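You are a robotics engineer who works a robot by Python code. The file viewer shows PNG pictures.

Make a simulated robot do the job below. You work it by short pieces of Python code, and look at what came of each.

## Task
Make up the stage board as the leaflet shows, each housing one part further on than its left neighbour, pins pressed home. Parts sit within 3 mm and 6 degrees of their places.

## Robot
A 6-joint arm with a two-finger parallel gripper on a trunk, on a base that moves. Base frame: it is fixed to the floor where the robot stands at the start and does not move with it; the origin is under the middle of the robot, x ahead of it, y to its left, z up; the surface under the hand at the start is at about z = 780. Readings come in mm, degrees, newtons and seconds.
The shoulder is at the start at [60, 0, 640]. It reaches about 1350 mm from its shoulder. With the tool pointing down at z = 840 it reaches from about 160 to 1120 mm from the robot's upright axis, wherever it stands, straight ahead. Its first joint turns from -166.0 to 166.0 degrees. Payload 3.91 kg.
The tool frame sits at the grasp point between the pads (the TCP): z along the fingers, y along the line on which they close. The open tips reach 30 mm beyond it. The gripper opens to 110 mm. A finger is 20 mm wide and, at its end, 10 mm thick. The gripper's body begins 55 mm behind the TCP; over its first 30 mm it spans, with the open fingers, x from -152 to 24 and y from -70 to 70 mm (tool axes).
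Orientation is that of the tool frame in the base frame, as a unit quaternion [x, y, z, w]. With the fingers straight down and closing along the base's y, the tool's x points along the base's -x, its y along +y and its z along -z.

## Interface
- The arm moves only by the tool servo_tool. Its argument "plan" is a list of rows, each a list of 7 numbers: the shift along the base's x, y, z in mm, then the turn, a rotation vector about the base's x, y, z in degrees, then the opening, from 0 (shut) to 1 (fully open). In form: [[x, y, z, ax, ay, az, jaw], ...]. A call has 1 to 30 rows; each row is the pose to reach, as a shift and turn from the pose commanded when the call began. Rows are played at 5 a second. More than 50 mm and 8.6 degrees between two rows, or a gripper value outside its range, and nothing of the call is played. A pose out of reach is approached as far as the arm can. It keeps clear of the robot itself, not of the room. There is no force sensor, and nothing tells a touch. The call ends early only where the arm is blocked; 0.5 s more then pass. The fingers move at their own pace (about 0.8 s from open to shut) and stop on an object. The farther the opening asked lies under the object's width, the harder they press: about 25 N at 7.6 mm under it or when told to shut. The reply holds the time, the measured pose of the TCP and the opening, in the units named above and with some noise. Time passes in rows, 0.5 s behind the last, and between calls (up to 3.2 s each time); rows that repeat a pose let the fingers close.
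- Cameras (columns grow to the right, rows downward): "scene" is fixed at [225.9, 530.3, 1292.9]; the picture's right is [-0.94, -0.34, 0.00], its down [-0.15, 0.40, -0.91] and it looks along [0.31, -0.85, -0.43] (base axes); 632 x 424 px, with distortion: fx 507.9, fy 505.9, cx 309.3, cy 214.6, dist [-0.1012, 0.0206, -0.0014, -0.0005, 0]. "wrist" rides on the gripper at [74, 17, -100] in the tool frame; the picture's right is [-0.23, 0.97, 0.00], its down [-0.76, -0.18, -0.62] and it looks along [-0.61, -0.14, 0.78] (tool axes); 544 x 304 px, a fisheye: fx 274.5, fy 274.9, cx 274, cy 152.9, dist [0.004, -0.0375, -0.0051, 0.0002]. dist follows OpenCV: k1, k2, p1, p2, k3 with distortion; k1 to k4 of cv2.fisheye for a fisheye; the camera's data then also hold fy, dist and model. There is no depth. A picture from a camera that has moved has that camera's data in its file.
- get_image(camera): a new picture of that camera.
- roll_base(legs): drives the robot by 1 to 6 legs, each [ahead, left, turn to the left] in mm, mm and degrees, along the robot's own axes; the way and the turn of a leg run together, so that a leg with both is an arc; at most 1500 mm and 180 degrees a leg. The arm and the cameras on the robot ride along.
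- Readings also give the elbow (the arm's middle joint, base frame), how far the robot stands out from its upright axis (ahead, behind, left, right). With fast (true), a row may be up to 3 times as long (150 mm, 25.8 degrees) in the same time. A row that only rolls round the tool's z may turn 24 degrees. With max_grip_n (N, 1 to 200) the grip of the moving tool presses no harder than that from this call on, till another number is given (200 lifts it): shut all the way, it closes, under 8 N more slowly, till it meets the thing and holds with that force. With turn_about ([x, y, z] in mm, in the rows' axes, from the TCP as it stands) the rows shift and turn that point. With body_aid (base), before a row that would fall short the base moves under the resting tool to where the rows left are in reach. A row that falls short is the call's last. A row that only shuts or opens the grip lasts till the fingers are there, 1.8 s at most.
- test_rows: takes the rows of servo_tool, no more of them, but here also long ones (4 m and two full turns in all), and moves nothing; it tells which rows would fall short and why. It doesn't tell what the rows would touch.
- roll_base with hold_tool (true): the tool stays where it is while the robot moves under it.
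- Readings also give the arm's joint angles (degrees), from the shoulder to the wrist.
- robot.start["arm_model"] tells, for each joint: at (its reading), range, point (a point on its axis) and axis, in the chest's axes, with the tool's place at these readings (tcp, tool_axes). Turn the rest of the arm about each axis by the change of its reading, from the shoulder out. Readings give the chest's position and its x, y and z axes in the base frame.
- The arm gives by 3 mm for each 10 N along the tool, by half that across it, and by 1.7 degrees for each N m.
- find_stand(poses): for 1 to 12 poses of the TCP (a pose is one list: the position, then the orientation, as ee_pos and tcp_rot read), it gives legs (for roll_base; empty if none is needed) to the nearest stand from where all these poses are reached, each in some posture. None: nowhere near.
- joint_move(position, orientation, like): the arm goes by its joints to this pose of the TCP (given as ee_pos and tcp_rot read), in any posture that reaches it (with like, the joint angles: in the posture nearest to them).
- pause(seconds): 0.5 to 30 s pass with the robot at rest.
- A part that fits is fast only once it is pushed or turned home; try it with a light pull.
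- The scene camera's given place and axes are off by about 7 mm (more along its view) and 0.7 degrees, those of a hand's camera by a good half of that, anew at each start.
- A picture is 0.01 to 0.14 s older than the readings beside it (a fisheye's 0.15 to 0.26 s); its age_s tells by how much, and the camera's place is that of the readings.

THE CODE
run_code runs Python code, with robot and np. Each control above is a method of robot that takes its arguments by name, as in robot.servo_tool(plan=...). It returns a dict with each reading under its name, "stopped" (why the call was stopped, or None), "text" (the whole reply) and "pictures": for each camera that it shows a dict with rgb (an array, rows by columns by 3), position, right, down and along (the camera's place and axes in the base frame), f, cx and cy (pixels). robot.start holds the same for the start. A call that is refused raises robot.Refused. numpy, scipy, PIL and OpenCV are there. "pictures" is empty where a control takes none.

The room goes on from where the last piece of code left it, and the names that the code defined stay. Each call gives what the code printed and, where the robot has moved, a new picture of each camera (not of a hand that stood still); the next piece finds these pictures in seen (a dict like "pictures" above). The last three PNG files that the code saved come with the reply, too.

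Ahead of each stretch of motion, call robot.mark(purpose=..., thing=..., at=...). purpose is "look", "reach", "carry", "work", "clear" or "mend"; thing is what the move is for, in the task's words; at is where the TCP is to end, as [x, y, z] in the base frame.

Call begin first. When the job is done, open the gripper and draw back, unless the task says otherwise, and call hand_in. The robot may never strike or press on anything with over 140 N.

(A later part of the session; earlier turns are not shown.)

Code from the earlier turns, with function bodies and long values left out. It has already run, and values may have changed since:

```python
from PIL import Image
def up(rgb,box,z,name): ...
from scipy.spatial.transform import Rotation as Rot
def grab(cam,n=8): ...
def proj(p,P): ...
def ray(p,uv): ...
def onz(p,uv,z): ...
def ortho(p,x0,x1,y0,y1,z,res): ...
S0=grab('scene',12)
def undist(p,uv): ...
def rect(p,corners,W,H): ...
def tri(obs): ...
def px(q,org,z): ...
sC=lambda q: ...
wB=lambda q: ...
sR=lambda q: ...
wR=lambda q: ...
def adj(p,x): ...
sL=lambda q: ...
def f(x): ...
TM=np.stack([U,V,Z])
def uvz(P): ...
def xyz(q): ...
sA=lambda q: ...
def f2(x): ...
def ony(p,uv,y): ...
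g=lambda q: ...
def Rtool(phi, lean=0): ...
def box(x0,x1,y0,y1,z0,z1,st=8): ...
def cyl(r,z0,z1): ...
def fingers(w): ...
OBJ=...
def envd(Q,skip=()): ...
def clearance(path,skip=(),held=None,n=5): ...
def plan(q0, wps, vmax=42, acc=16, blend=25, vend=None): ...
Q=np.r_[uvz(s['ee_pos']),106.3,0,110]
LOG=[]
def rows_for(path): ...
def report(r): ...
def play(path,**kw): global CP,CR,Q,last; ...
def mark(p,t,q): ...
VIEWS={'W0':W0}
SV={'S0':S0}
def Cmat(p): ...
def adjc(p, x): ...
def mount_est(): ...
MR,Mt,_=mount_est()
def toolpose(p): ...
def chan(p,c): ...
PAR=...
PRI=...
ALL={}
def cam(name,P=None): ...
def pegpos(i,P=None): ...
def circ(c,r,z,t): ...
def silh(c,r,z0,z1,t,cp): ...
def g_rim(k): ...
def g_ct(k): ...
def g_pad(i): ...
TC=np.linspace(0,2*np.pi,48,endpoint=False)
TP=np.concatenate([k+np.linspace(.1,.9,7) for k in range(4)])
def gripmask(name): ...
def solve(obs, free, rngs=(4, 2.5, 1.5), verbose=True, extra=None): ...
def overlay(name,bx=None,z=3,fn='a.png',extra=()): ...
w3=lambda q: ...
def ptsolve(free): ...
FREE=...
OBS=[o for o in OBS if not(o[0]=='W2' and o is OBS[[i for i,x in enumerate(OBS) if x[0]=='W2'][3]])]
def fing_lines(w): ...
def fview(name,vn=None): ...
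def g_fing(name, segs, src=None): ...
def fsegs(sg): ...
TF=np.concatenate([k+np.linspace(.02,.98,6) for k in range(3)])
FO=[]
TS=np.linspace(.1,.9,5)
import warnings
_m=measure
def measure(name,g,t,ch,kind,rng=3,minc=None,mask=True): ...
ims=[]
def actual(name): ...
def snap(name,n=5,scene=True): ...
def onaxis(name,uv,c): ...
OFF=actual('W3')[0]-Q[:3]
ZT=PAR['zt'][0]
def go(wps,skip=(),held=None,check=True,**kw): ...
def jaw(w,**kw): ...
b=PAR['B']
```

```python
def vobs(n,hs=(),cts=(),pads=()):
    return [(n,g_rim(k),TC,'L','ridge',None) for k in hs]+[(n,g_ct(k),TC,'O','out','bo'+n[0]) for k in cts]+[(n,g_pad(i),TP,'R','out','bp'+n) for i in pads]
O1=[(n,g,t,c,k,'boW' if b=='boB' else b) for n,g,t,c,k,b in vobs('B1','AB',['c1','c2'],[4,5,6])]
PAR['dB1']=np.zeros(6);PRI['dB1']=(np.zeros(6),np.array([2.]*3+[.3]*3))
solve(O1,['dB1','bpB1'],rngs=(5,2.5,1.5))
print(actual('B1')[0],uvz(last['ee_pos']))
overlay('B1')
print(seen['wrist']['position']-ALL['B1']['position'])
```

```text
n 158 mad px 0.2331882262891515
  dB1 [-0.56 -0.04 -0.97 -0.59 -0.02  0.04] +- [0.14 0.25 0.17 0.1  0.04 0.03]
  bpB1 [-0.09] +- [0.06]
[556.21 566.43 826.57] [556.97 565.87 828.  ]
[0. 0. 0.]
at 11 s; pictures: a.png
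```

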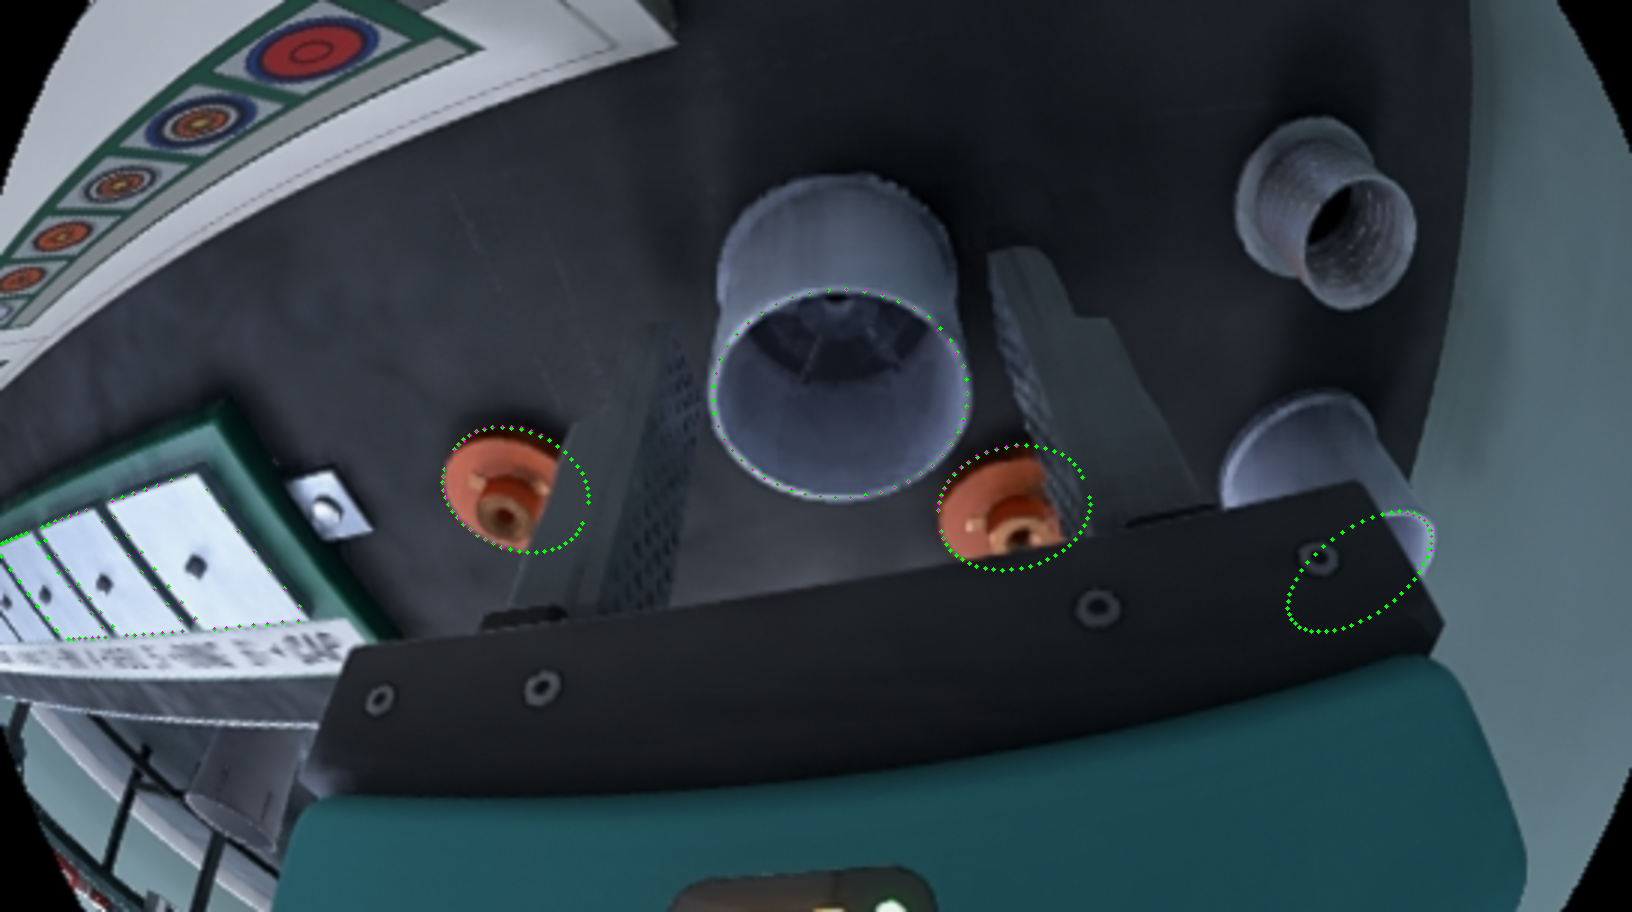

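```python
jaw(36);snap('B2',scene=False)
OFF=np.array([-3.0,-1.0,1.0])
HH=np.vstack([cyl(24,42,45),cyl(22,5,45)]);HH=np.vstack([HH,cyl(24,45,45)])
p3=pegpos(3);zs=ZT+15+45
mark('carry','housing',[*p3,zs])
del OBJ['B']
go([[*PAR['B'],ZT+85,-90,0,36],[*p3+[25,0],zs+25,-85,0,36],[*p3,zs+14,-85,0,36]],held=HH,check=-1,vend=8);snap('B3')
up(ALL['B3']['rgb'],(0,0,544,304),3,'a.png');up(SV['B3']['rgb'],(270,170,400,300),8,'b.png')
```

```text
t 11.4 stopped None tcp [557.04 565.99 827.8 ] err [-2.4  -1.98  2.14] rot err [-0.18  0.44 -0.03] w 43.3 q7 131.3
B2 cam-derived tcp [557.02 566.82 824.86] off [-2.42 -1.15 -0.8 ] rot [-0.11  0.37 -0.  ]
15 rows; clear [((12.9, 0), ('held', 'table')), ((14.1, 14), ('held', 'board')), ((27.9, 0), ('fing', 'table'))]
t 14.9 stopped None tcp [130.58 541.1  857.4 ] err [-2.77 -1.6   2.25] rot err [-0.49  0.14 -0.18] w 43.4 q7 158.1
B3 cam-derived tcp [129.11 540.57 857.3 ] off [-4.24 -2.13  2.16] rot [-0.28  0.09 -0.13]
at 15 s; pictures: scene, wrist, a.png, b.png
```

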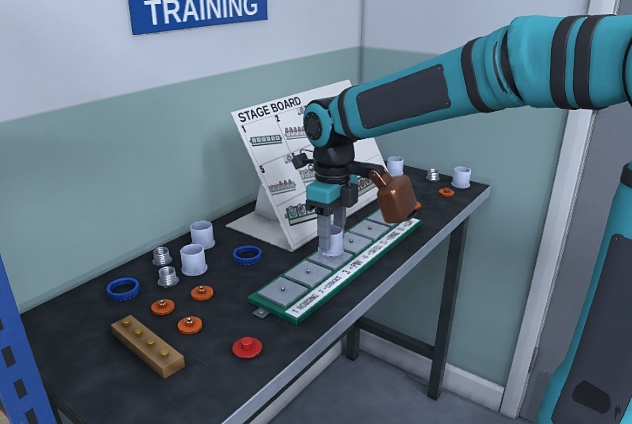

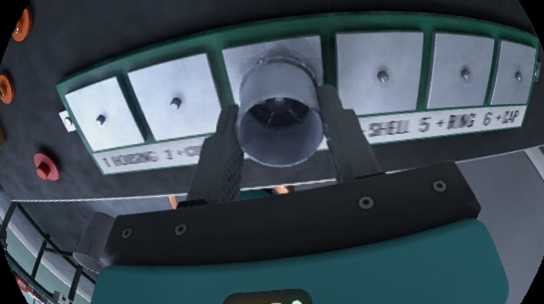

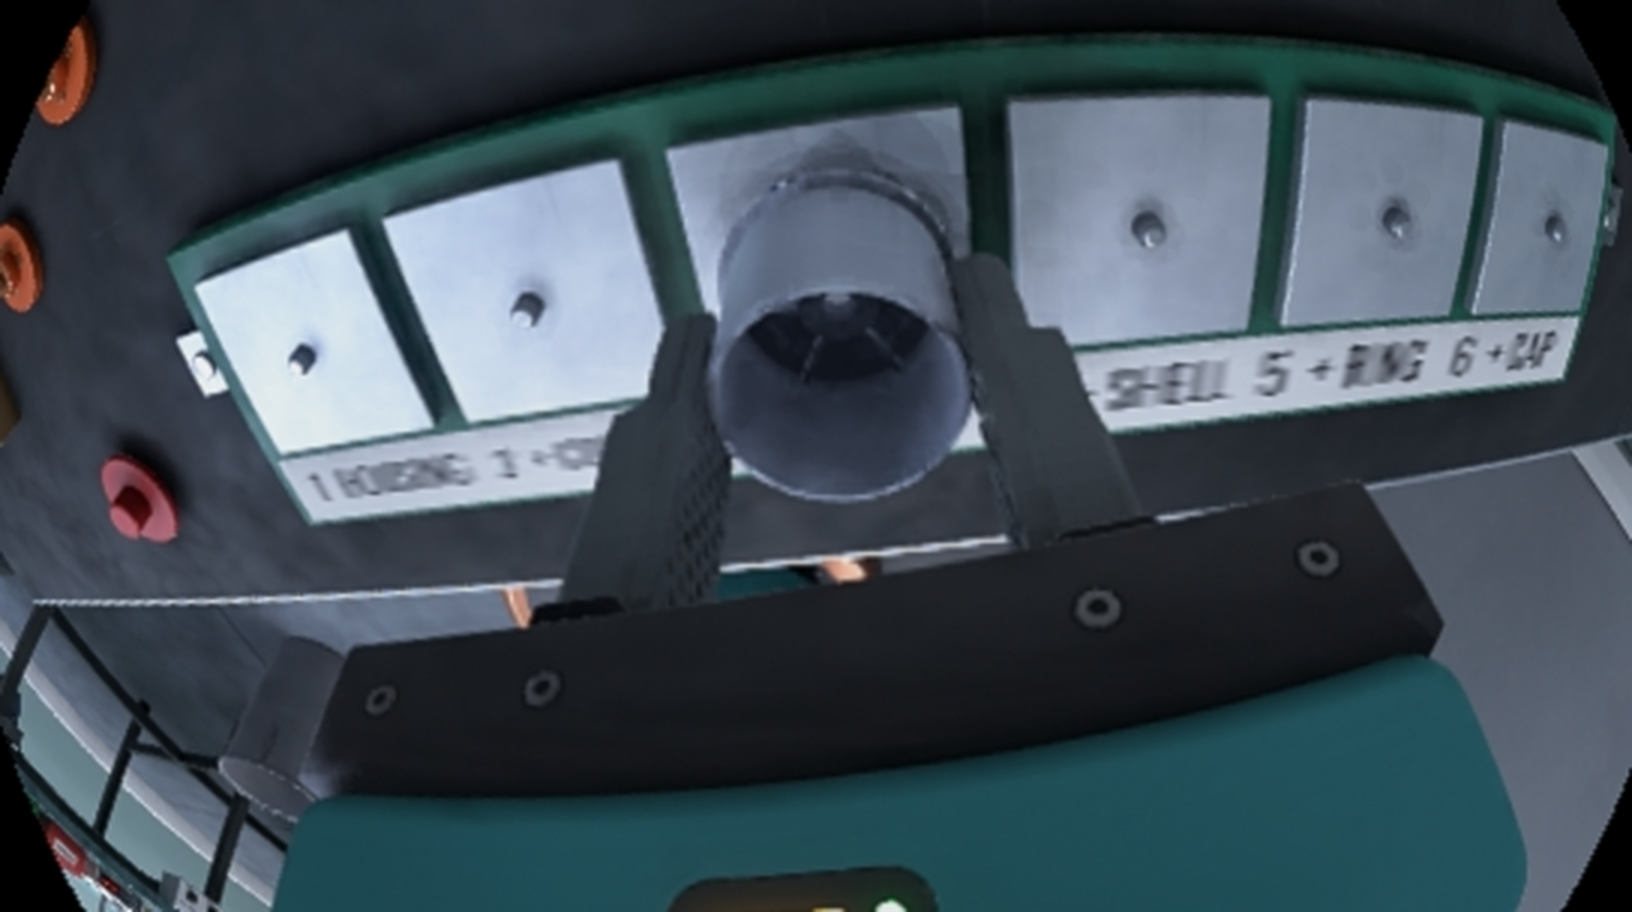

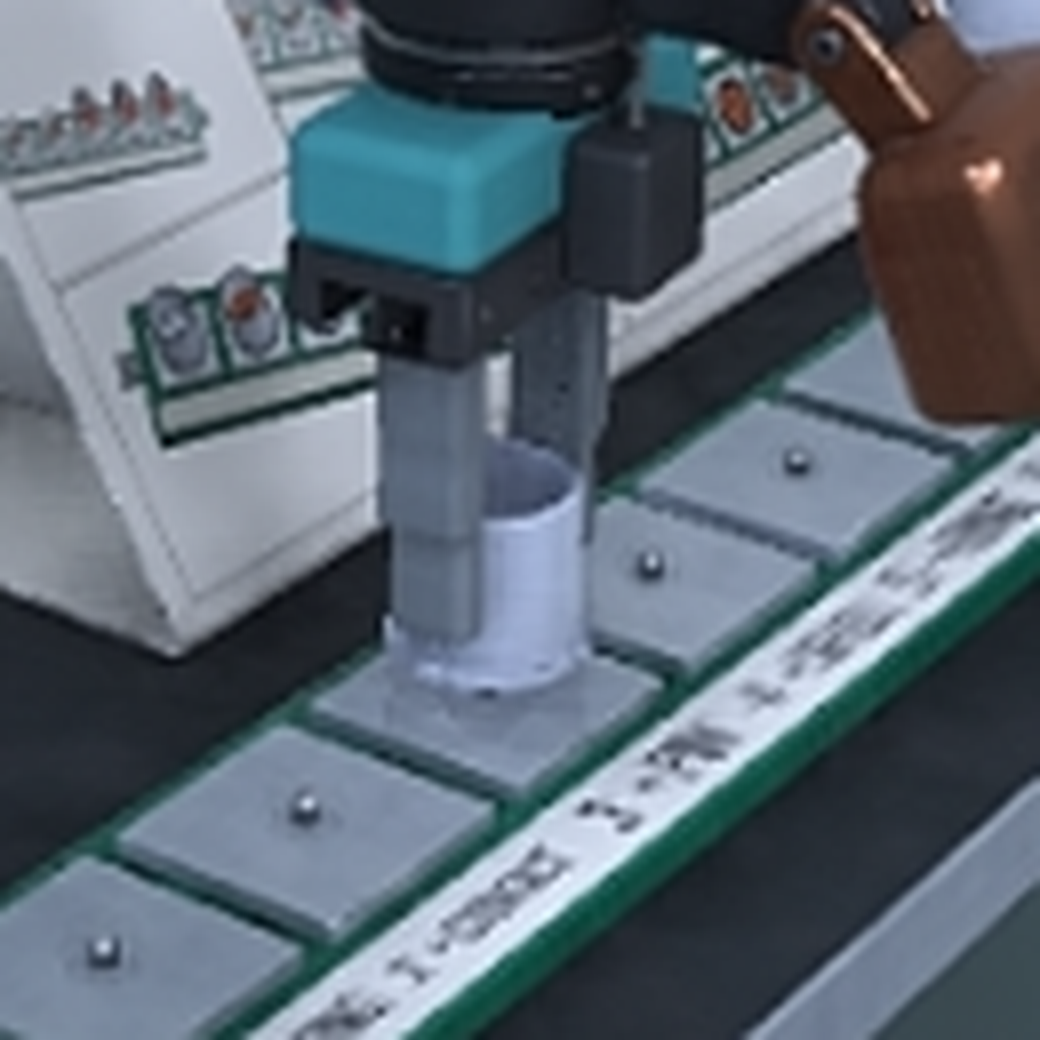

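```python
def setprior(name,sp=.6,sr=.15):
    p=ALL[name];Rr=Rot.from_quat(p['rd']['tcp_rot']).as_matrix();C=Cmat(p)
    d=np.r_[C.T@(np.array(p['rd']['ee_pos'])+Rr@Mt-p['position']),np.degrees(Rot.from_matrix(C.T@Rr@MR).as_rotvec())]
    PRI['d'+name]=(d/2,np.array([sp]*3+[sr]*3))
    if 'd'+name not in PAR: PAR['d'+name]=d/2
def vobs(n,hs=(),cts=(),pads=()):
    sc='S' if ALL[n]['model']!='fisheye' else 'W'
    return [(n,g_rim(k),TC,'L','ridge',None) for k in hs]+[(n,g_ct(k),TC,'O','out','bo'+sc) for k in cts]+[(n,g_pad(i),TP,'R','out','bp'+n) for i in pads]
for n in VIEWS: setprior(n)
OB3=vobs('B3',pads=[1,2,4,5,6])+[('B3',g_pad(3),TP[7:14],'R','out','bpB3')]
solve(OB3,['dB3','bpB3'],rngs=(4,2))
OBS=OBS+O1+OB3;FREE=[k for k in FREE if k!='pitch']+['dB1','dB3','bpB1','bpB3','fw'];PAR['pitch'][:]=72
solve(OBS+FO,FREE,rngs=(2,1.5))
print('mount',Mt+MR@PAR['cw'][:3])
for n in VIEWS: print(n,actual(n)[0]-ALL[n]['Q'][:3],actual(n)[0]-uvz(ALL[n]['rd']['ee_pos']),np.degrees(Rot.from_matrix(actual(n)[1]@(TM@Rtool(*ALL[n]['Q'][3:5])).T).as_rotvec()))
overlay('B3')
```

```text
n 124 mad px 0.2428346281528732
  dB3 [ 2.46 -0.42 -1.68 -0.12 -0.06  0.16] +- [0.25 0.33 0.13 0.11 0.06 0.03]
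  bpB3 [0.05] +- [0.05]
n 1973 mad px 0.18735993571517923
  cw [-3.65  0.89 -5.53 -0.76  0.05  0.28] +- [0.24 0.28 0.49 0.1  0.08 0.06]
  cs [ 4.3  -4.34 -0.57 -0.79 -0.6  -0.06] +- [1.82 1.16 1.49 0.07 0.09 0.06]
  zt [781.18] +- [0.55]
  board [165.72 541.02  -0.25] +- [0.35 0.49 0.08]
  pad [61.41 61.23 15.4 ] +- [0.28 0.23 0.22]
  hs [20.81 40.99] +- [0.04 0.19]
  ct [19.    5.53] +- [0.1  0.25]
  A [667.44 492.14] +- [0.47 0.45]
  B [556.44 567.48] +- [0.36 0.38]
  C [634.27 673.16] +- [0.54 0.54]
  E [-42.55 739.7 ] +- [0.71 0.98]
  F [ 35.36 800.39] +- [0.8  1.05]
  c1 [465.39 532.96] +- [0.32 0.36]
  c2 [586.25 498.45] +- [0.38 0.41]
  c3 [-92.33 663.24] +- [0.62 0.89]
  c4 [-161.8   685.42] +- [0.65 0.95]
  c5 [-166.39  611.31] +- [0.61 0.91]
  dW0 [-0.52 -0.22 -0.34  0.12  0.1  -0.01] +- [0.46 0.51 0.41 0.09 0.07 0.06]
  dW1 [-0.08 -0.07 -0.7   0.13  0.03  0.1 ] +- [0.51 0.52 0.39 0.1  0.09 0.07]
  dW2 [ 0.07 -0.3   0.95  0.02 -0.11  0.04] +- [0.44 0.46 0.36 0.1  0.09 0.08]
  dW3 [ 0.45  0.02  0.   -0.1   0.13 -0.08] +- [0.33 0.4  0.33 0.1  0.08 0.06]
  boW [-0.09] +- [0.06]
  boS [-0.1] +- [0.06]
  bpW0 [0.25] +- [0.07]
  bpW1 [0.38] +- [0.16]
  bpW3 [0.01] +- [0.08]
  bpS0 [0.21] +- [0.06]
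  dB1 [-0.15  0.66 -0.64 -0.23 -0.02 -0.04] +- [0.34 0.38 0.34 0.1  0.08 0.06]
  dB3 [ 1.9  -0.26 -0.9  -0.1  -0.02  0.11] +- [0.38 0.45 0.42 0.12 0.08 0.07]
  bpB1 [-0.06] +- [0.09]
  bpB3 [0.15] +- [0.13]
  fw [0.77] +- [0.28]
mount [  77.55   14.71 -105.27]
W0 [-1.13  0.13  0.27] [-1.13  0.13  0.27] [-0.21  0.13 -0.01]
W1 [-1.59 -0.63  0.54] [-0.38  0.24 -0.26] [ 0.   -0.02  0.15]
W2 [-2.15 -0.96  0.39] [-0.99 -0.14 -0.71] [-0.15  0.09  0.02]
W3 [-3.06 -0.4   1.21] [-0.62  0.21  0.21] [-0.4  -0.08  0.12]
B1 [-2.85 -1.76  0.62] [-0.38  0.34 -1.73] [-0.25  0.41  0.02]
B2 [-2.41 -1.56  0.67] [-0.01  0.41 -1.47] [-0.14  0.4  -0.01]
B3 [-2.32 -1.81  2.82] [ 0.45 -0.22  0.57] [-0.39  0.06 -0.24]
at 15 s; pictures: a.png
```

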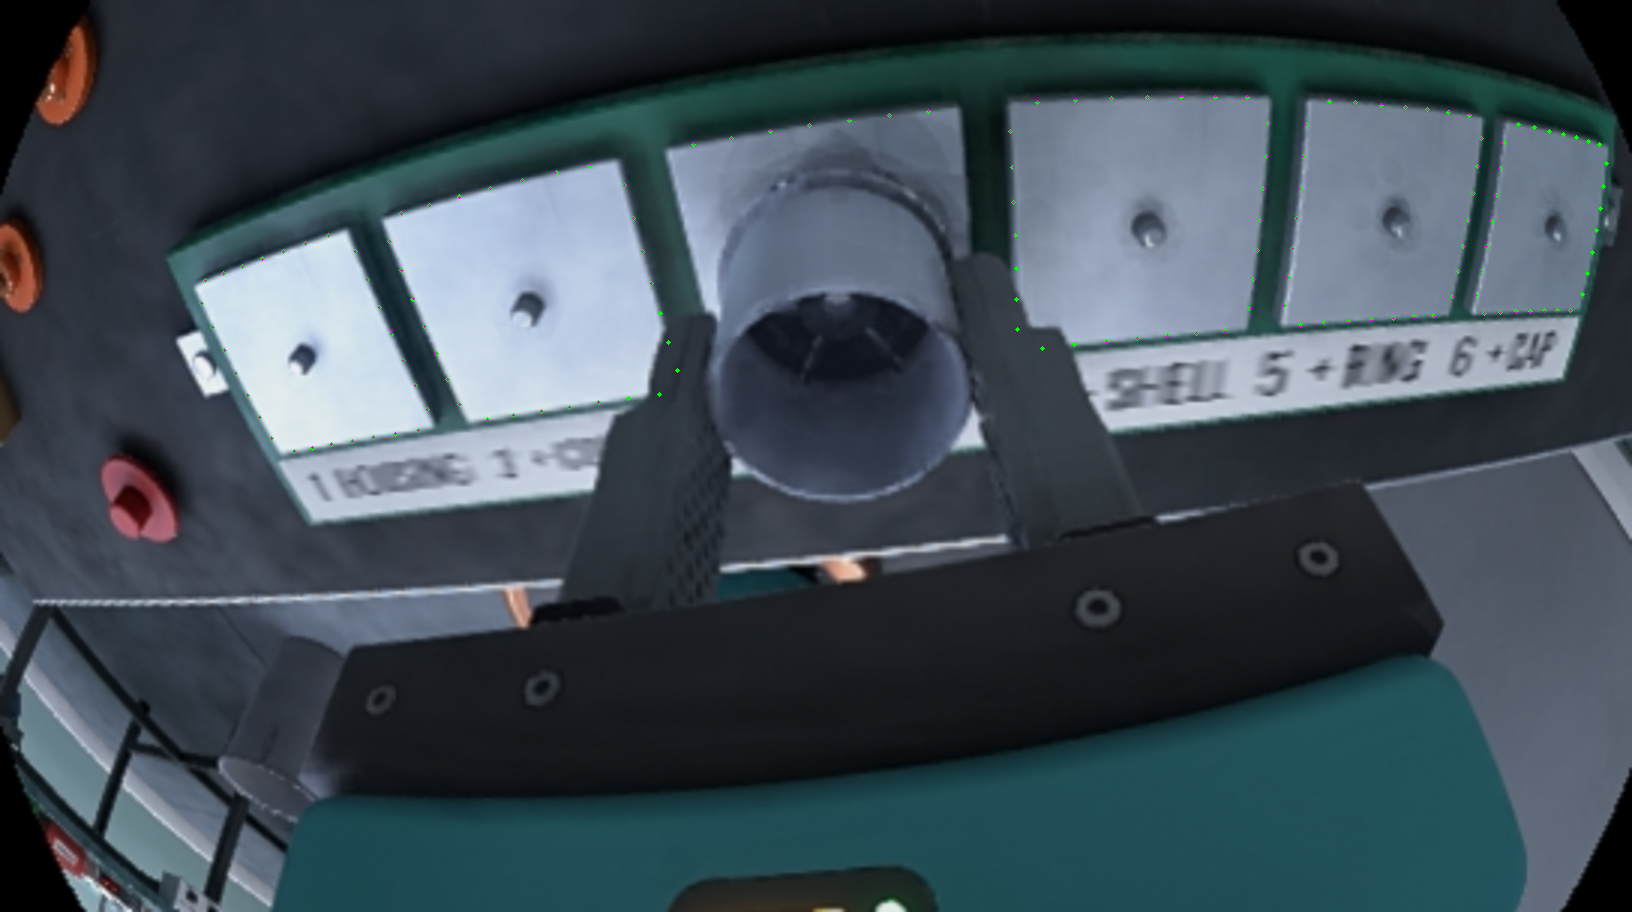

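```python
def tpose(name,P):
    o,R=toolpose(adjc(ALL[name],P.get('d'+name,np.zeros(6))));return uvz(o),TM@R
def g_held(name,key,rad,dz=0,z0=None,lean=0):
    # circle held in the hand; P[key]= centre in the tool frame; axis = the vertical at the grasp (lean known)
    Rl=(TM@Rtool(0,lean)).T
    def g(P,t,cp):
        o,R=tpose(name,P);r=rad(P) if callable(rad) else rad;M=R@Rl
        X,T,n=circ((0,0),r,dz,t);c=o+R@P[key][:3];X=X@M.T+c;T=T@M.T;n=n@M.T
        if z0 is not None:
            face=((cp-X)*n).sum(1)>0;X[face]+=M[:,2]*(z0-dz)
        return X,T,n
    return g
def heldrim(name,init,lean=0):
    PAR['h']=np.array(init,float);solve([(name,g_held(name,'h',lambda P:P['hs'][0],lean=lean),TC,'L','ridge',None,False)],['h'],rngs=(3,2,1.2),verbose=False)
    e=solve.out[0];print(name,'held rim in tool',PAR['h'],'n',len(e),'mad',np.median(abs(e))*1.48);return PAR['h'].copy()
o,R=actual('B1');h0=R.T@(np.r_[PAR['B'],PAR['zt'][0]+PAR['hs'][1]]-o);print(h0)
for n in('B1','B2','B3'): h=heldrim(n,h0)
o,R=actual('B3');bot=o+R@(h+[0,0,PAR['hs'][1]]);tg=np.r_[pegpos(3),PAR['zt'][0]+PAR['pad'][2]];print('bottom',bot,'target',tg,'delta',tg-bot)
ex=[circ(pegpos(i),2.5,tg[2]+dz,TC[::2])[0] for i in(1,2,4,5) for dz in(0,5)]+[circ(bot,24,bot[2],TC)[0]]
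overlay('B3',(80,30,500,180),4,'a.png',ex)
```

```text
[ 1.29 -0.12  4.1 ]
B1 held rim in tool [ 1.15 -0.11  4.27] n 48 mad 0.16158111658601573
B2 held rim in tool [ 1.27 -0.18  4.07] n 37 mad 0.16729453648367917
B3 held rim in tool [ 1.16 -0.22  4.25] n 37 mad 0.29378711800754526
bottom [130.67 541.71 812.72] target [129.72 541.18 796.58] delta [ -0.96  -0.54 -16.14]
at 15 s; pictures: a.png
```

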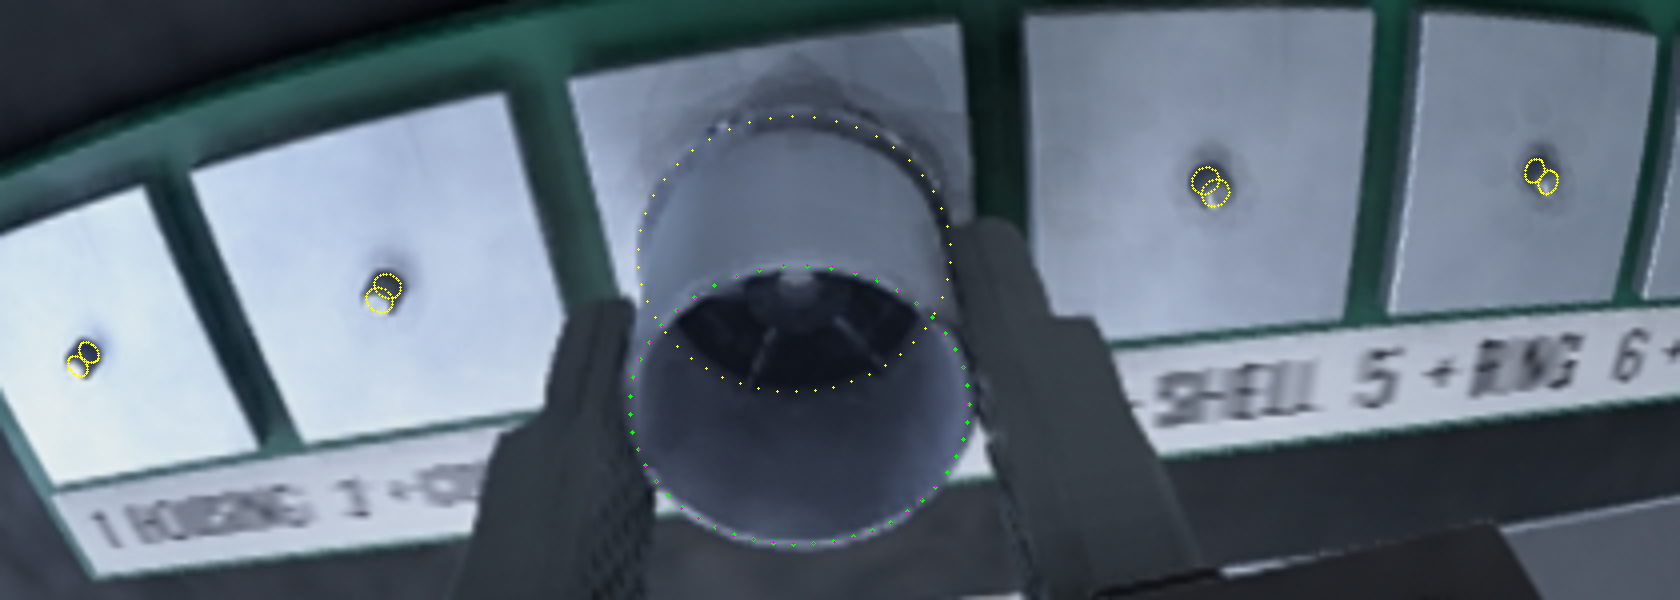

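```python
def rel(d,w=None,dphi=0,**kw):
    pk={k:kw.pop(k) for k in('vmax','acc','blend','vend') if k in kw}
    return play(plan(Q,[np.r_[Q[:3]+d,Q[3]+dphi,Q[4],Q[5] if w is None else w]],**pk),**kw)
def padobs(n,skip=(),back=()):
    return vobs(n,pads=[i for i in range(1,7) if i not in skip and i not in back])+[(n,g_pad(i),TP[7:14],'R','out','bp'+n) for i in back]
def locate(n,obs,rngs=(4,2,1.2)):
    setprior(n,.8,.15);fr=['d'+n]+(['bp'+n] if any(o[5]=='bp'+n for o in obs) else [])
    solve(obs,fr,rngs=rngs,verbose=False);e=np.concatenate(solve.out);o,R=actual(n);q=ALL[n]['Q']
    print(n,'n',len(e),'mad %.2f'%(np.median(abs(e))*1.48),'tcp',o,'off',o-q[:3],'vs read',o-uvz(ALL[n]['rd']['ee_pos']),'rot',np.degrees(Rot.from_matrix(R@(TM@Rtool(q[3],q[4])).T).as_rotvec()))
    VOBS[n]=obs;return o,R
VOBS={}
def hdelta(n,h,i,lean=0):
    o,R=actual(n);M=R@(TM@Rtool(0,lean)).T;bot=o+R@h-M[:,2]*PAR['hs'][1];tg=np.r_[pegpos(i),PAR['zt'][0]+PAR['pad'][2]];print('delta',tg-bot);return tg-bot
rel([-.96,-.54,-9],acc=8);snap('B4');locate('B4',padobs('B4',back=[3]));h=heldrim('B4',h);d=hdelta('B4',h,3)
```

```text
t 15.7 stopped None tcp [129.72 540.85 848.  ] err [-2.68 -1.31  1.85] rot err [-0.49  0.14 -0.18] w 43.4 q7 158.1
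B4 cam-derived tcp [129.58 541.19 847.39] off [-2.82 -0.96  1.24] rot [-0.35  0.1  -0.08]
B4 n 122 mad 0.24 tcp [130.25 541.56 849.74] off [-2.14 -0.6   3.59] vs read [0.53 0.71 1.74] rot [-0.43  0.12 -0.25]
B4 held rim in tool [ 1.28 -0.15  4.12] n 34 mad 0.21922478657401043
delta [-0.18 -1.3  -8.04]
at 16 s; pictures: scene, wrist
```

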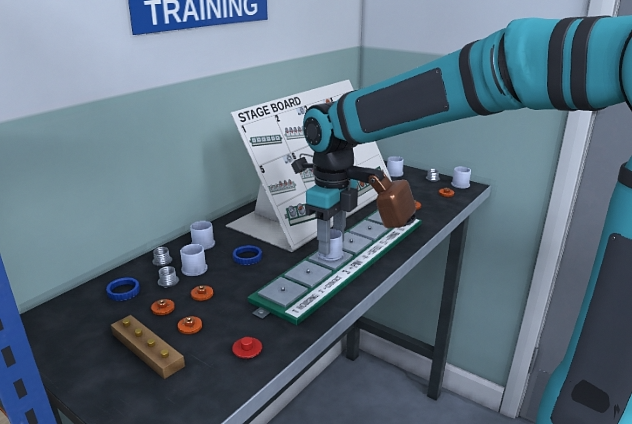

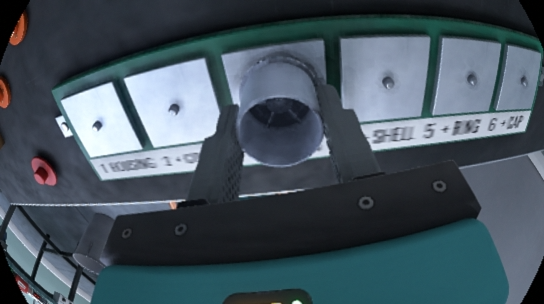

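```python
snap('B5');print(ALL['B5']['age_s'],np.abs(ALL['B5']['rgb'].astype(float)-ALL['B4']['rgb']).mean(),np.abs(seen['wrist']['rgb'].astype(float)-ALL['B4']['rgb']).mean())
locate('B5',padobs('B5',back=[3]));h=heldrim('B5',h);d=hdelta('B5',h,3)
print(LOG[-1][1]['text'])
for n in('B3','B4'):
    locate(n,padobs(n,back=[3]));hdelta(n,h,3)
overlay('B4')
```

```text
B5 cam-derived tcp [129.58 541.19 847.39] off [-2.82 -0.96  1.24] rot [-0.35  0.1  -0.08]
0.189 2.5834764415634677 6.293817321336429
B5 n 122 mad 0.23 tcp [130.24 541.55 849.73] off [-2.15 -0.6   3.59] vs read [0.52 0.7  1.73] rot [-0.42  0.12 -0.25]
B5 held rim in tool [ 1.3  -0.14  4.09] n 34 mad 0.18155837022280058
delta [-0.18 -1.33 -8.07]
time_s: 15.7
ee_pos: [482.7, -276.3, 848.0]
tcp_rot: [0.995, -0.1, -0.004, -0.002]
width: 43.4
joint angles: [33.3, -5.9, 0.0, 119.8, 0.1, 66.4, 158.1]
elbow: [49.3, 6.9, 1230.7]
joints allow a turn about the tool's z of: [10.0, -330.0]
robot x, y, heading: [0.8, -1.4, -0.1]
stands out: [579.0, 305.0, 305.0, 345.0]
chest position: [61.5, -0.6, 638.7]
chest axes: [[1.0, 0.0, -0.0022], [0.0, 1.0, 0.0008], [0.0022, -0.0008, 1.0]]
B3 n 124 mad 0.21 tcp [131.1  540.87 857.99] off [-2.26 -1.83  2.84] vs read [ 0.52 -0.23  0.59] rot [-0.38  0.08 -0.25]
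delta [ -1.07  -0.67 -16.32]
B4 n 122 mad 0.22 tcp [130.25 541.55 849.74] off [-2.14 -0.61  3.59] vs read [0.53 0.7  1.74] rot [-0.42  0.12 -0.25]
delta [-0.19 -1.32 -8.07]
at 16 s; pictures: a.png
```

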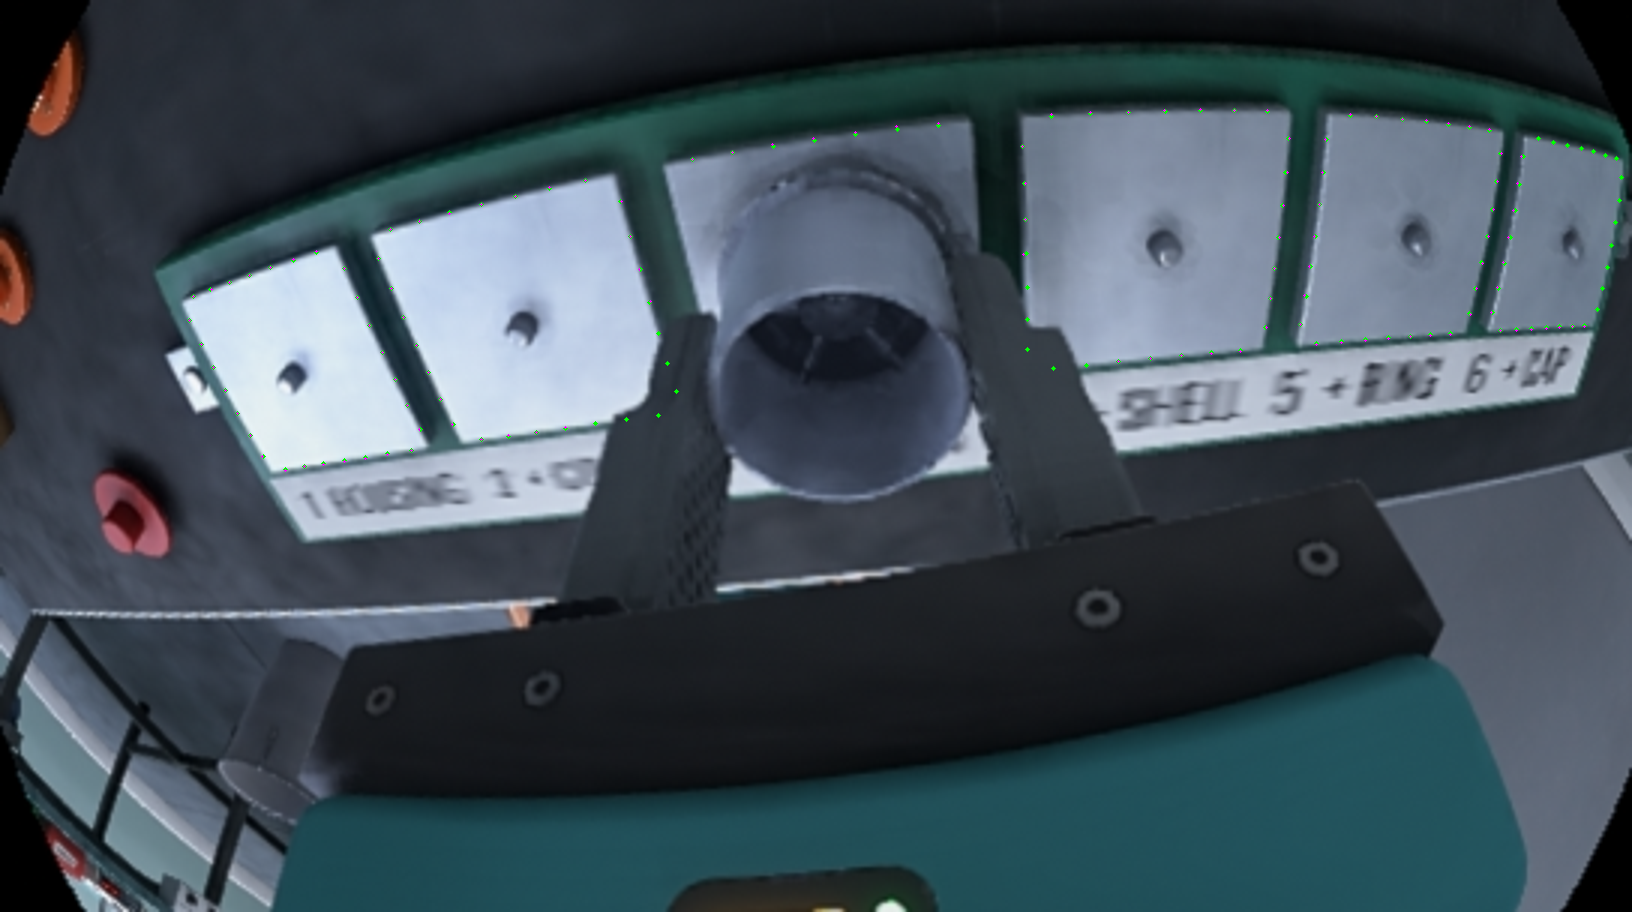

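```python
last=robot.pause(seconds=0.5);report(last)
snap('B6');locate('B6',padobs('B6',back=[3]));h=heldrim('B6',h);d=hdelta('B6',h,3)
```

```text
t 16.2 stopped None tcp [129.72 540.85 848.  ] err [-2.68 -1.31  1.85] rot err [-0.49  0.14 -0.18] w 43.4 q7 158.2
B6 cam-derived tcp [129.59 541.18 847.3 ] off [-2.8  -0.98  1.15] rot [-0.36  0.09 -0.08]
B6 n 122 mad 0.19 tcp [130.48 541.16 848.68] off [-1.91 -1.    2.54] vs read [0.76 0.31 0.68] rot [-0.4   0.13 -0.26]
B6 held rim in tool [ 1.31 -0.17  4.03] n 34 mad 0.2741332670856162
delta [-0.38 -0.96 -7.07]
at 16 s; pictures: scene, wrist
```

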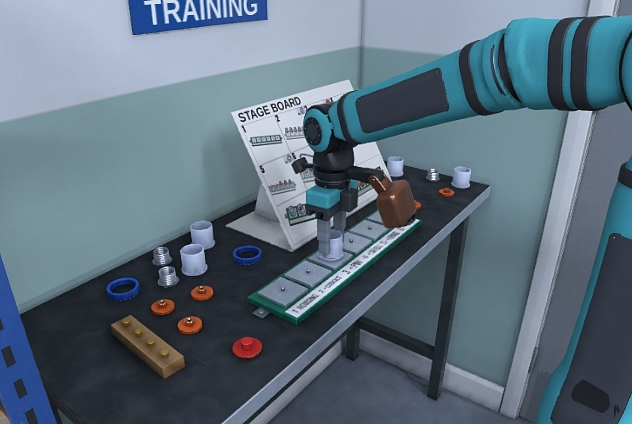

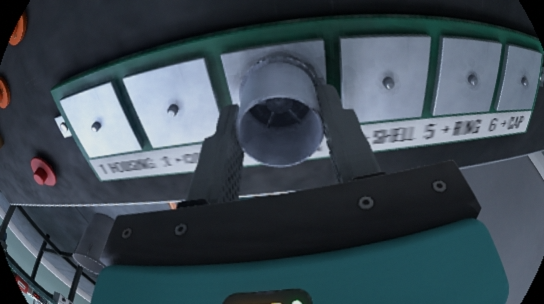

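```python
_plan=plan
def plan(q0,wps,tail=True,**k):
    pa=_plan(q0,wps,**k)
    if not tail: return pa
    prev=pa[-2] if len(pa)>1 else np.array(q0,float);d=pa[-1]-prev;L=max(np.linalg.norm(d[:3]),np.hypot(d[3],d[4])*5,1e-6)
    return np.vstack([pa[:-1],pa[-1]-d*min(.04,.3/L),pa[-1]])
def seat(d,press=.6,step=3.,**kw):
    # sideways correction in the first row, then straight down
    z1=d[2]-press;n=int(np.ceil(abs(z1+1)/step));zs=np.r_[-1,np.linspace(-1,z1+.15,n+1)[1:],z1]
    return play([np.r_[Q[:2]+d[:2],Q[2]+z,Q[3:]] for z in zs],**kw)
seat(d);snap('B7');locate('B7',padobs('B7',back=[3]));h=heldrim('B7',h);d=hdelta('B7',h,3)
up(SV['B7']['rgb'],(290,200,380,290),10,'b.png')
```

```text
t 17.3 stopped None tcp [130.63 539.13 843.8 ] err [-1.38 -2.06  5.33] rot err [-0.25  0.07 -0.18] w 43.4 q7 158.1
B7 cam-derived tcp [128.33 540.92 844.51] off [-3.68 -0.27  6.04] rot [-0.21  0.1  -0.2 ]
B7 n 121 mad 0.20 tcp [130.31 539.7  844.63] off [-1.7  -1.49  6.15] vs read [-0.32  0.57  0.83] rot [-0.23  0.17 -0.25]
B7 held rim in tool [ 1.22 -0.2   4.05] n 35 mad 0.303160511617737
delta [-0.16  0.46 -3.  ]
at 17 s; pictures: scene, wrist, b.png
```

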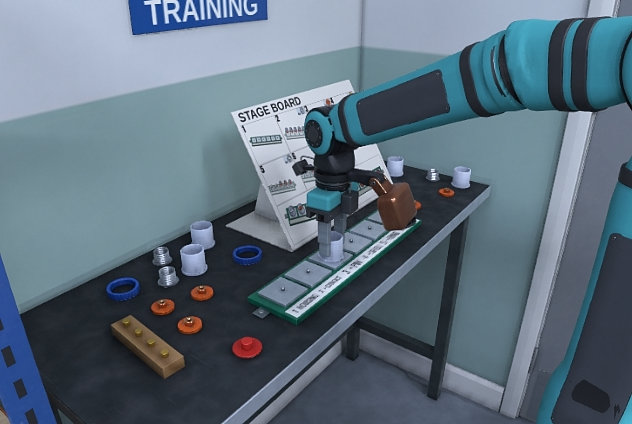

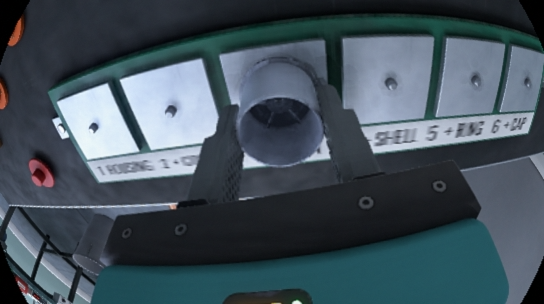

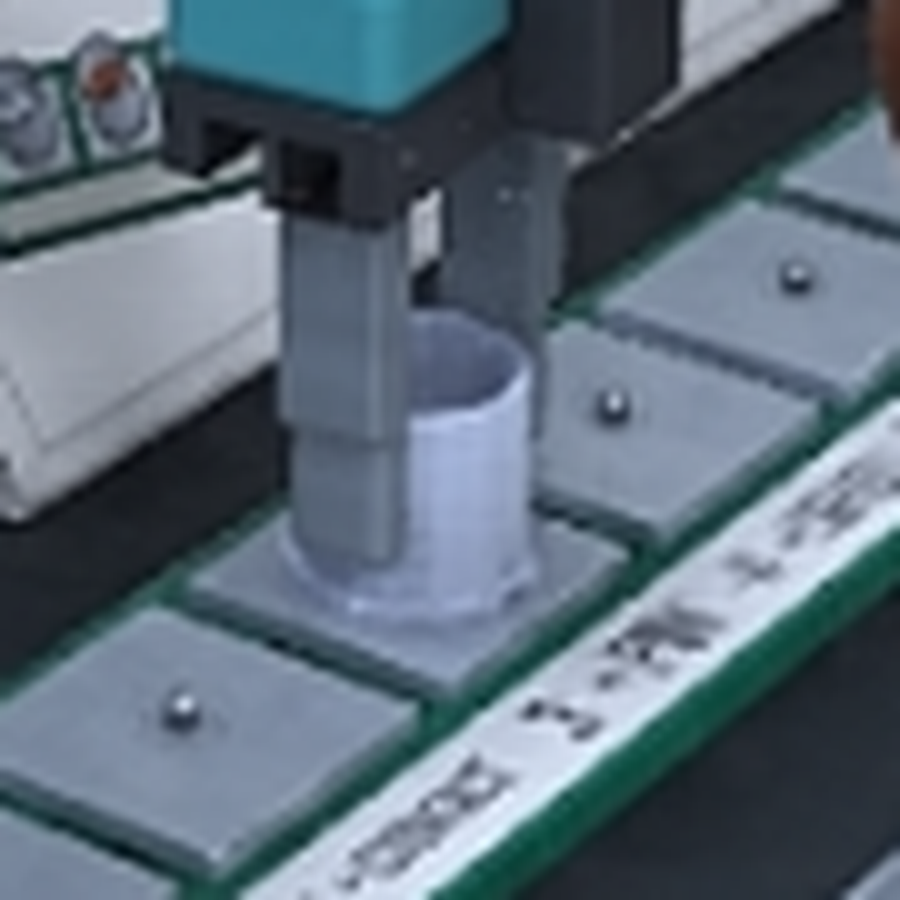

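```python
def steps(ds,**kw):
    q0=Q.copy();return play([np.r_[q0[:3]+d[:3],q0[3:5],(d[3] if len(d)>3 else q0[5])] for d in np.array(ds,float)],**kw)
mark('work','housing',[*pegpos(3),841.6])
steps([[0,.2,2.2],[-.15,.7,2.6],[-.15,.7,1.5],[-.15,.7,.1],[-.15,.7,0]]);snap('B8');locate('B8',padobs('B8',back=[3]));h=heldrim('B8',h);d=hdelta('B8',h,3)
```

```text
t 18.6 stopped None tcp [129.35 540.32 844.  ] err [-2.51 -1.57  5.53] rot err [-0.25  0.07 -0.06] w 43.4 q7 158.1
B8 cam-derived tcp [129.43 541.53 844.19] off [-2.43 -0.37  5.71] rot [-0.19  0.12 -0.08]
B8 n 121 mad 0.22 tcp [129.73 540.68 844.58] off [-2.12 -1.22  6.1 ] vs read [0.39 0.35 0.58] rot [-0.2   0.22 -0.23]
B8 held rim in tool [ 1.35 -0.13  3.84] n 33 mad 0.1870896635038106
delta [ 0.4  -0.68 -3.16]
at 19 s; pictures: scene, wrist
```

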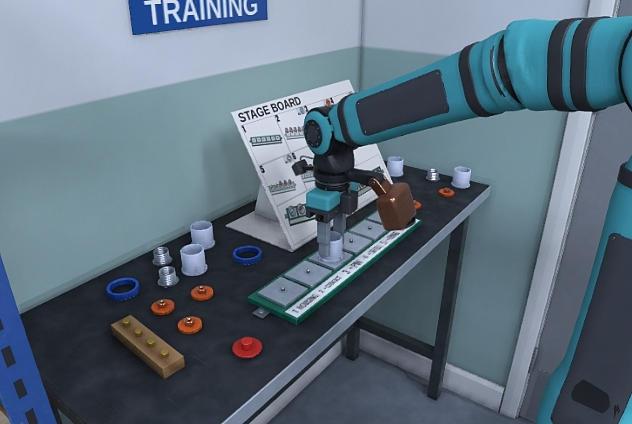

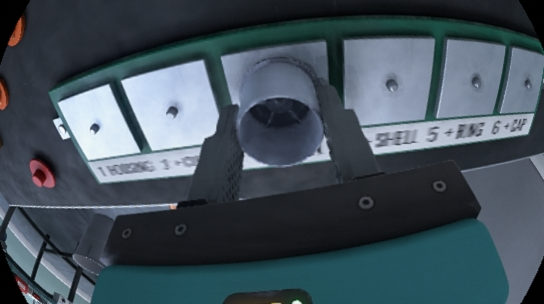

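```python
PAR['foot']=np.array([24.,0.])
def g_foot(k): return lambda P,t,cp:circ(P[k],P['foot'][0],P['zt'][0]+P['foot'][1],t)
def facing(n,k,half=70,m=15):
    cp=uvz(cam(n)['position']);a=np.arctan2(cp[1]-PAR[k][1],cp[0]-PAR[k][0]);return a+np.radians(np.linspace(-half,half,m))
FT=[(n,g_foot(k),facing(n,k,85),'L','out',None) for n,ks in [('S0','ABCEF'),('W0','AB'),('W1','ABC'),('W2','ABC'),('W3','AB'),('B1','AB')] for k in ks]
solve(FT,['foot'],rngs=(3,2,1.5))
for o,e in zip(FT,solve.out):print(o[0],np.round(e,1))
a=overlay('S0',(150,210,230,290),8,None);b=overlay('S0',(380,150,480,205),8,None);Image.fromarray(a).save('a.png')
overlay('B1',(220,45,340,175),8,'b.png')
PAR['P3']=pegpos(3).copy();PAR['P3z']=np.array([18.])
solve([('SB8',g_rim('P3'),np.radians(np.linspace(-120,20,24)),'L','ridge',None)],['P3z'],rngs=(3,2))
overlay('SB8',(305,215,365,275),14,'c.png',[circ(pegpos(3),PAR['foot'][0],PAR['zt'][0]+PAR['pad'][2],TC)[0]])
```

```text
n 236 mad px 0.20480762457689328
  foot [24.48 -0.76] +- [0.07 0.16]
S0 [ 0.   0.1  0.1  0.  -0.1 -0.1 -0.1  0.  -0.2 -0.2 -0.1 -0.1  0.   0.1  0.1]
S0 [-0.1  0.   0.  -0.1 -0.1 -0.4 -0.2 -0.2 -0.2 -0.1 -0.1 -0.1  0.   0.3  0.4]
S0 [0.9 0.1 0.  0.  0.  0.  0.1 0.1 0.4 0.6 0.6]
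S0 [-0.1 -0.1 -0.1 -0.2 -0.4 -0.2 -0.2 -0.4 -0.2 -0.2 -0.2 -0.2 -0.2  0.1  0.1]
S0 [-1.4 -0.2  0.4  0.6  0.5 -0.6 -0.1 -0.1 -0.1 -0.2  0.   0.1  0.1]
W0 [-0.3 -0.1  0.1  0.3  0.  -0.1  0.   0.   0.1  0.1  0.   0.   0.1  0.3 -0. ]
W0 [-0.   0.3  0.1  0.1  0.1 -0.1  0.1 -0.1 -0.1  0.1  0.1  0.3 -0.1 -0.1 -0.4]
W1 [-0.1  0.   0.   0.1  0.  -0.1 -0.1  0.3  0.1  0.   0.   0.   0.1  0.   0.1]
W1 [-0.4  0.   0.  -0.1 -0.1  0.  -0.4 -0.1  0.  -0.1 -0.2  0.   0.1  0.3  0.1]
W1 [ 0.2  0.1  0.3  0.1  0.5  0.3  0.  -0.2  0.1 -0.1 -0.1 -0.1  0.   0.3 -0.4]
W2 [-0.4 -0.2 -0.1  0.1  0.4  0.5  0.3 -0.1  0.3 -0.4 -0.5 -0.1 -0.1  0.   0.2]
W2 [-0.3 -0.3  0.  -0.1  0.4  0.3  0.1  0.  -0.2  0.   0.4 -0.1  0.   0.2  0.2]
W2 [ 0.1  0.3  0.4  0.6  0.1  0.  -0.3 -0.3 -0.3  0.1 -0.2 -0.2 -0.1  0.  -0. ]
W3 [-0.3  0.  -0.2  0.1  0.4  0.5  0.8 -0.2  1.   0.5  0.5 -0.2]
W3 [-0.1 -0.  -0.4 -0.4 -0.4 -0.4  0.3  0.5  0.1  0.3 -0.2 -0.2  0.1  0.1 -0.1]
B1 [-0.4 -0.1 -0.4  1.3  1.1]
B1 [-0.3 -0.  -0.6 -0.1  0.3  0.1 -0.7  1.   1.   0.8  0.4 -0.1 -0.1  0.1 -0.4]
n 24 mad px 0.5278780281287762
  P3z [17.62] +- [0.33]
at 19 s; pictures: a.png, b.png, c.png
```

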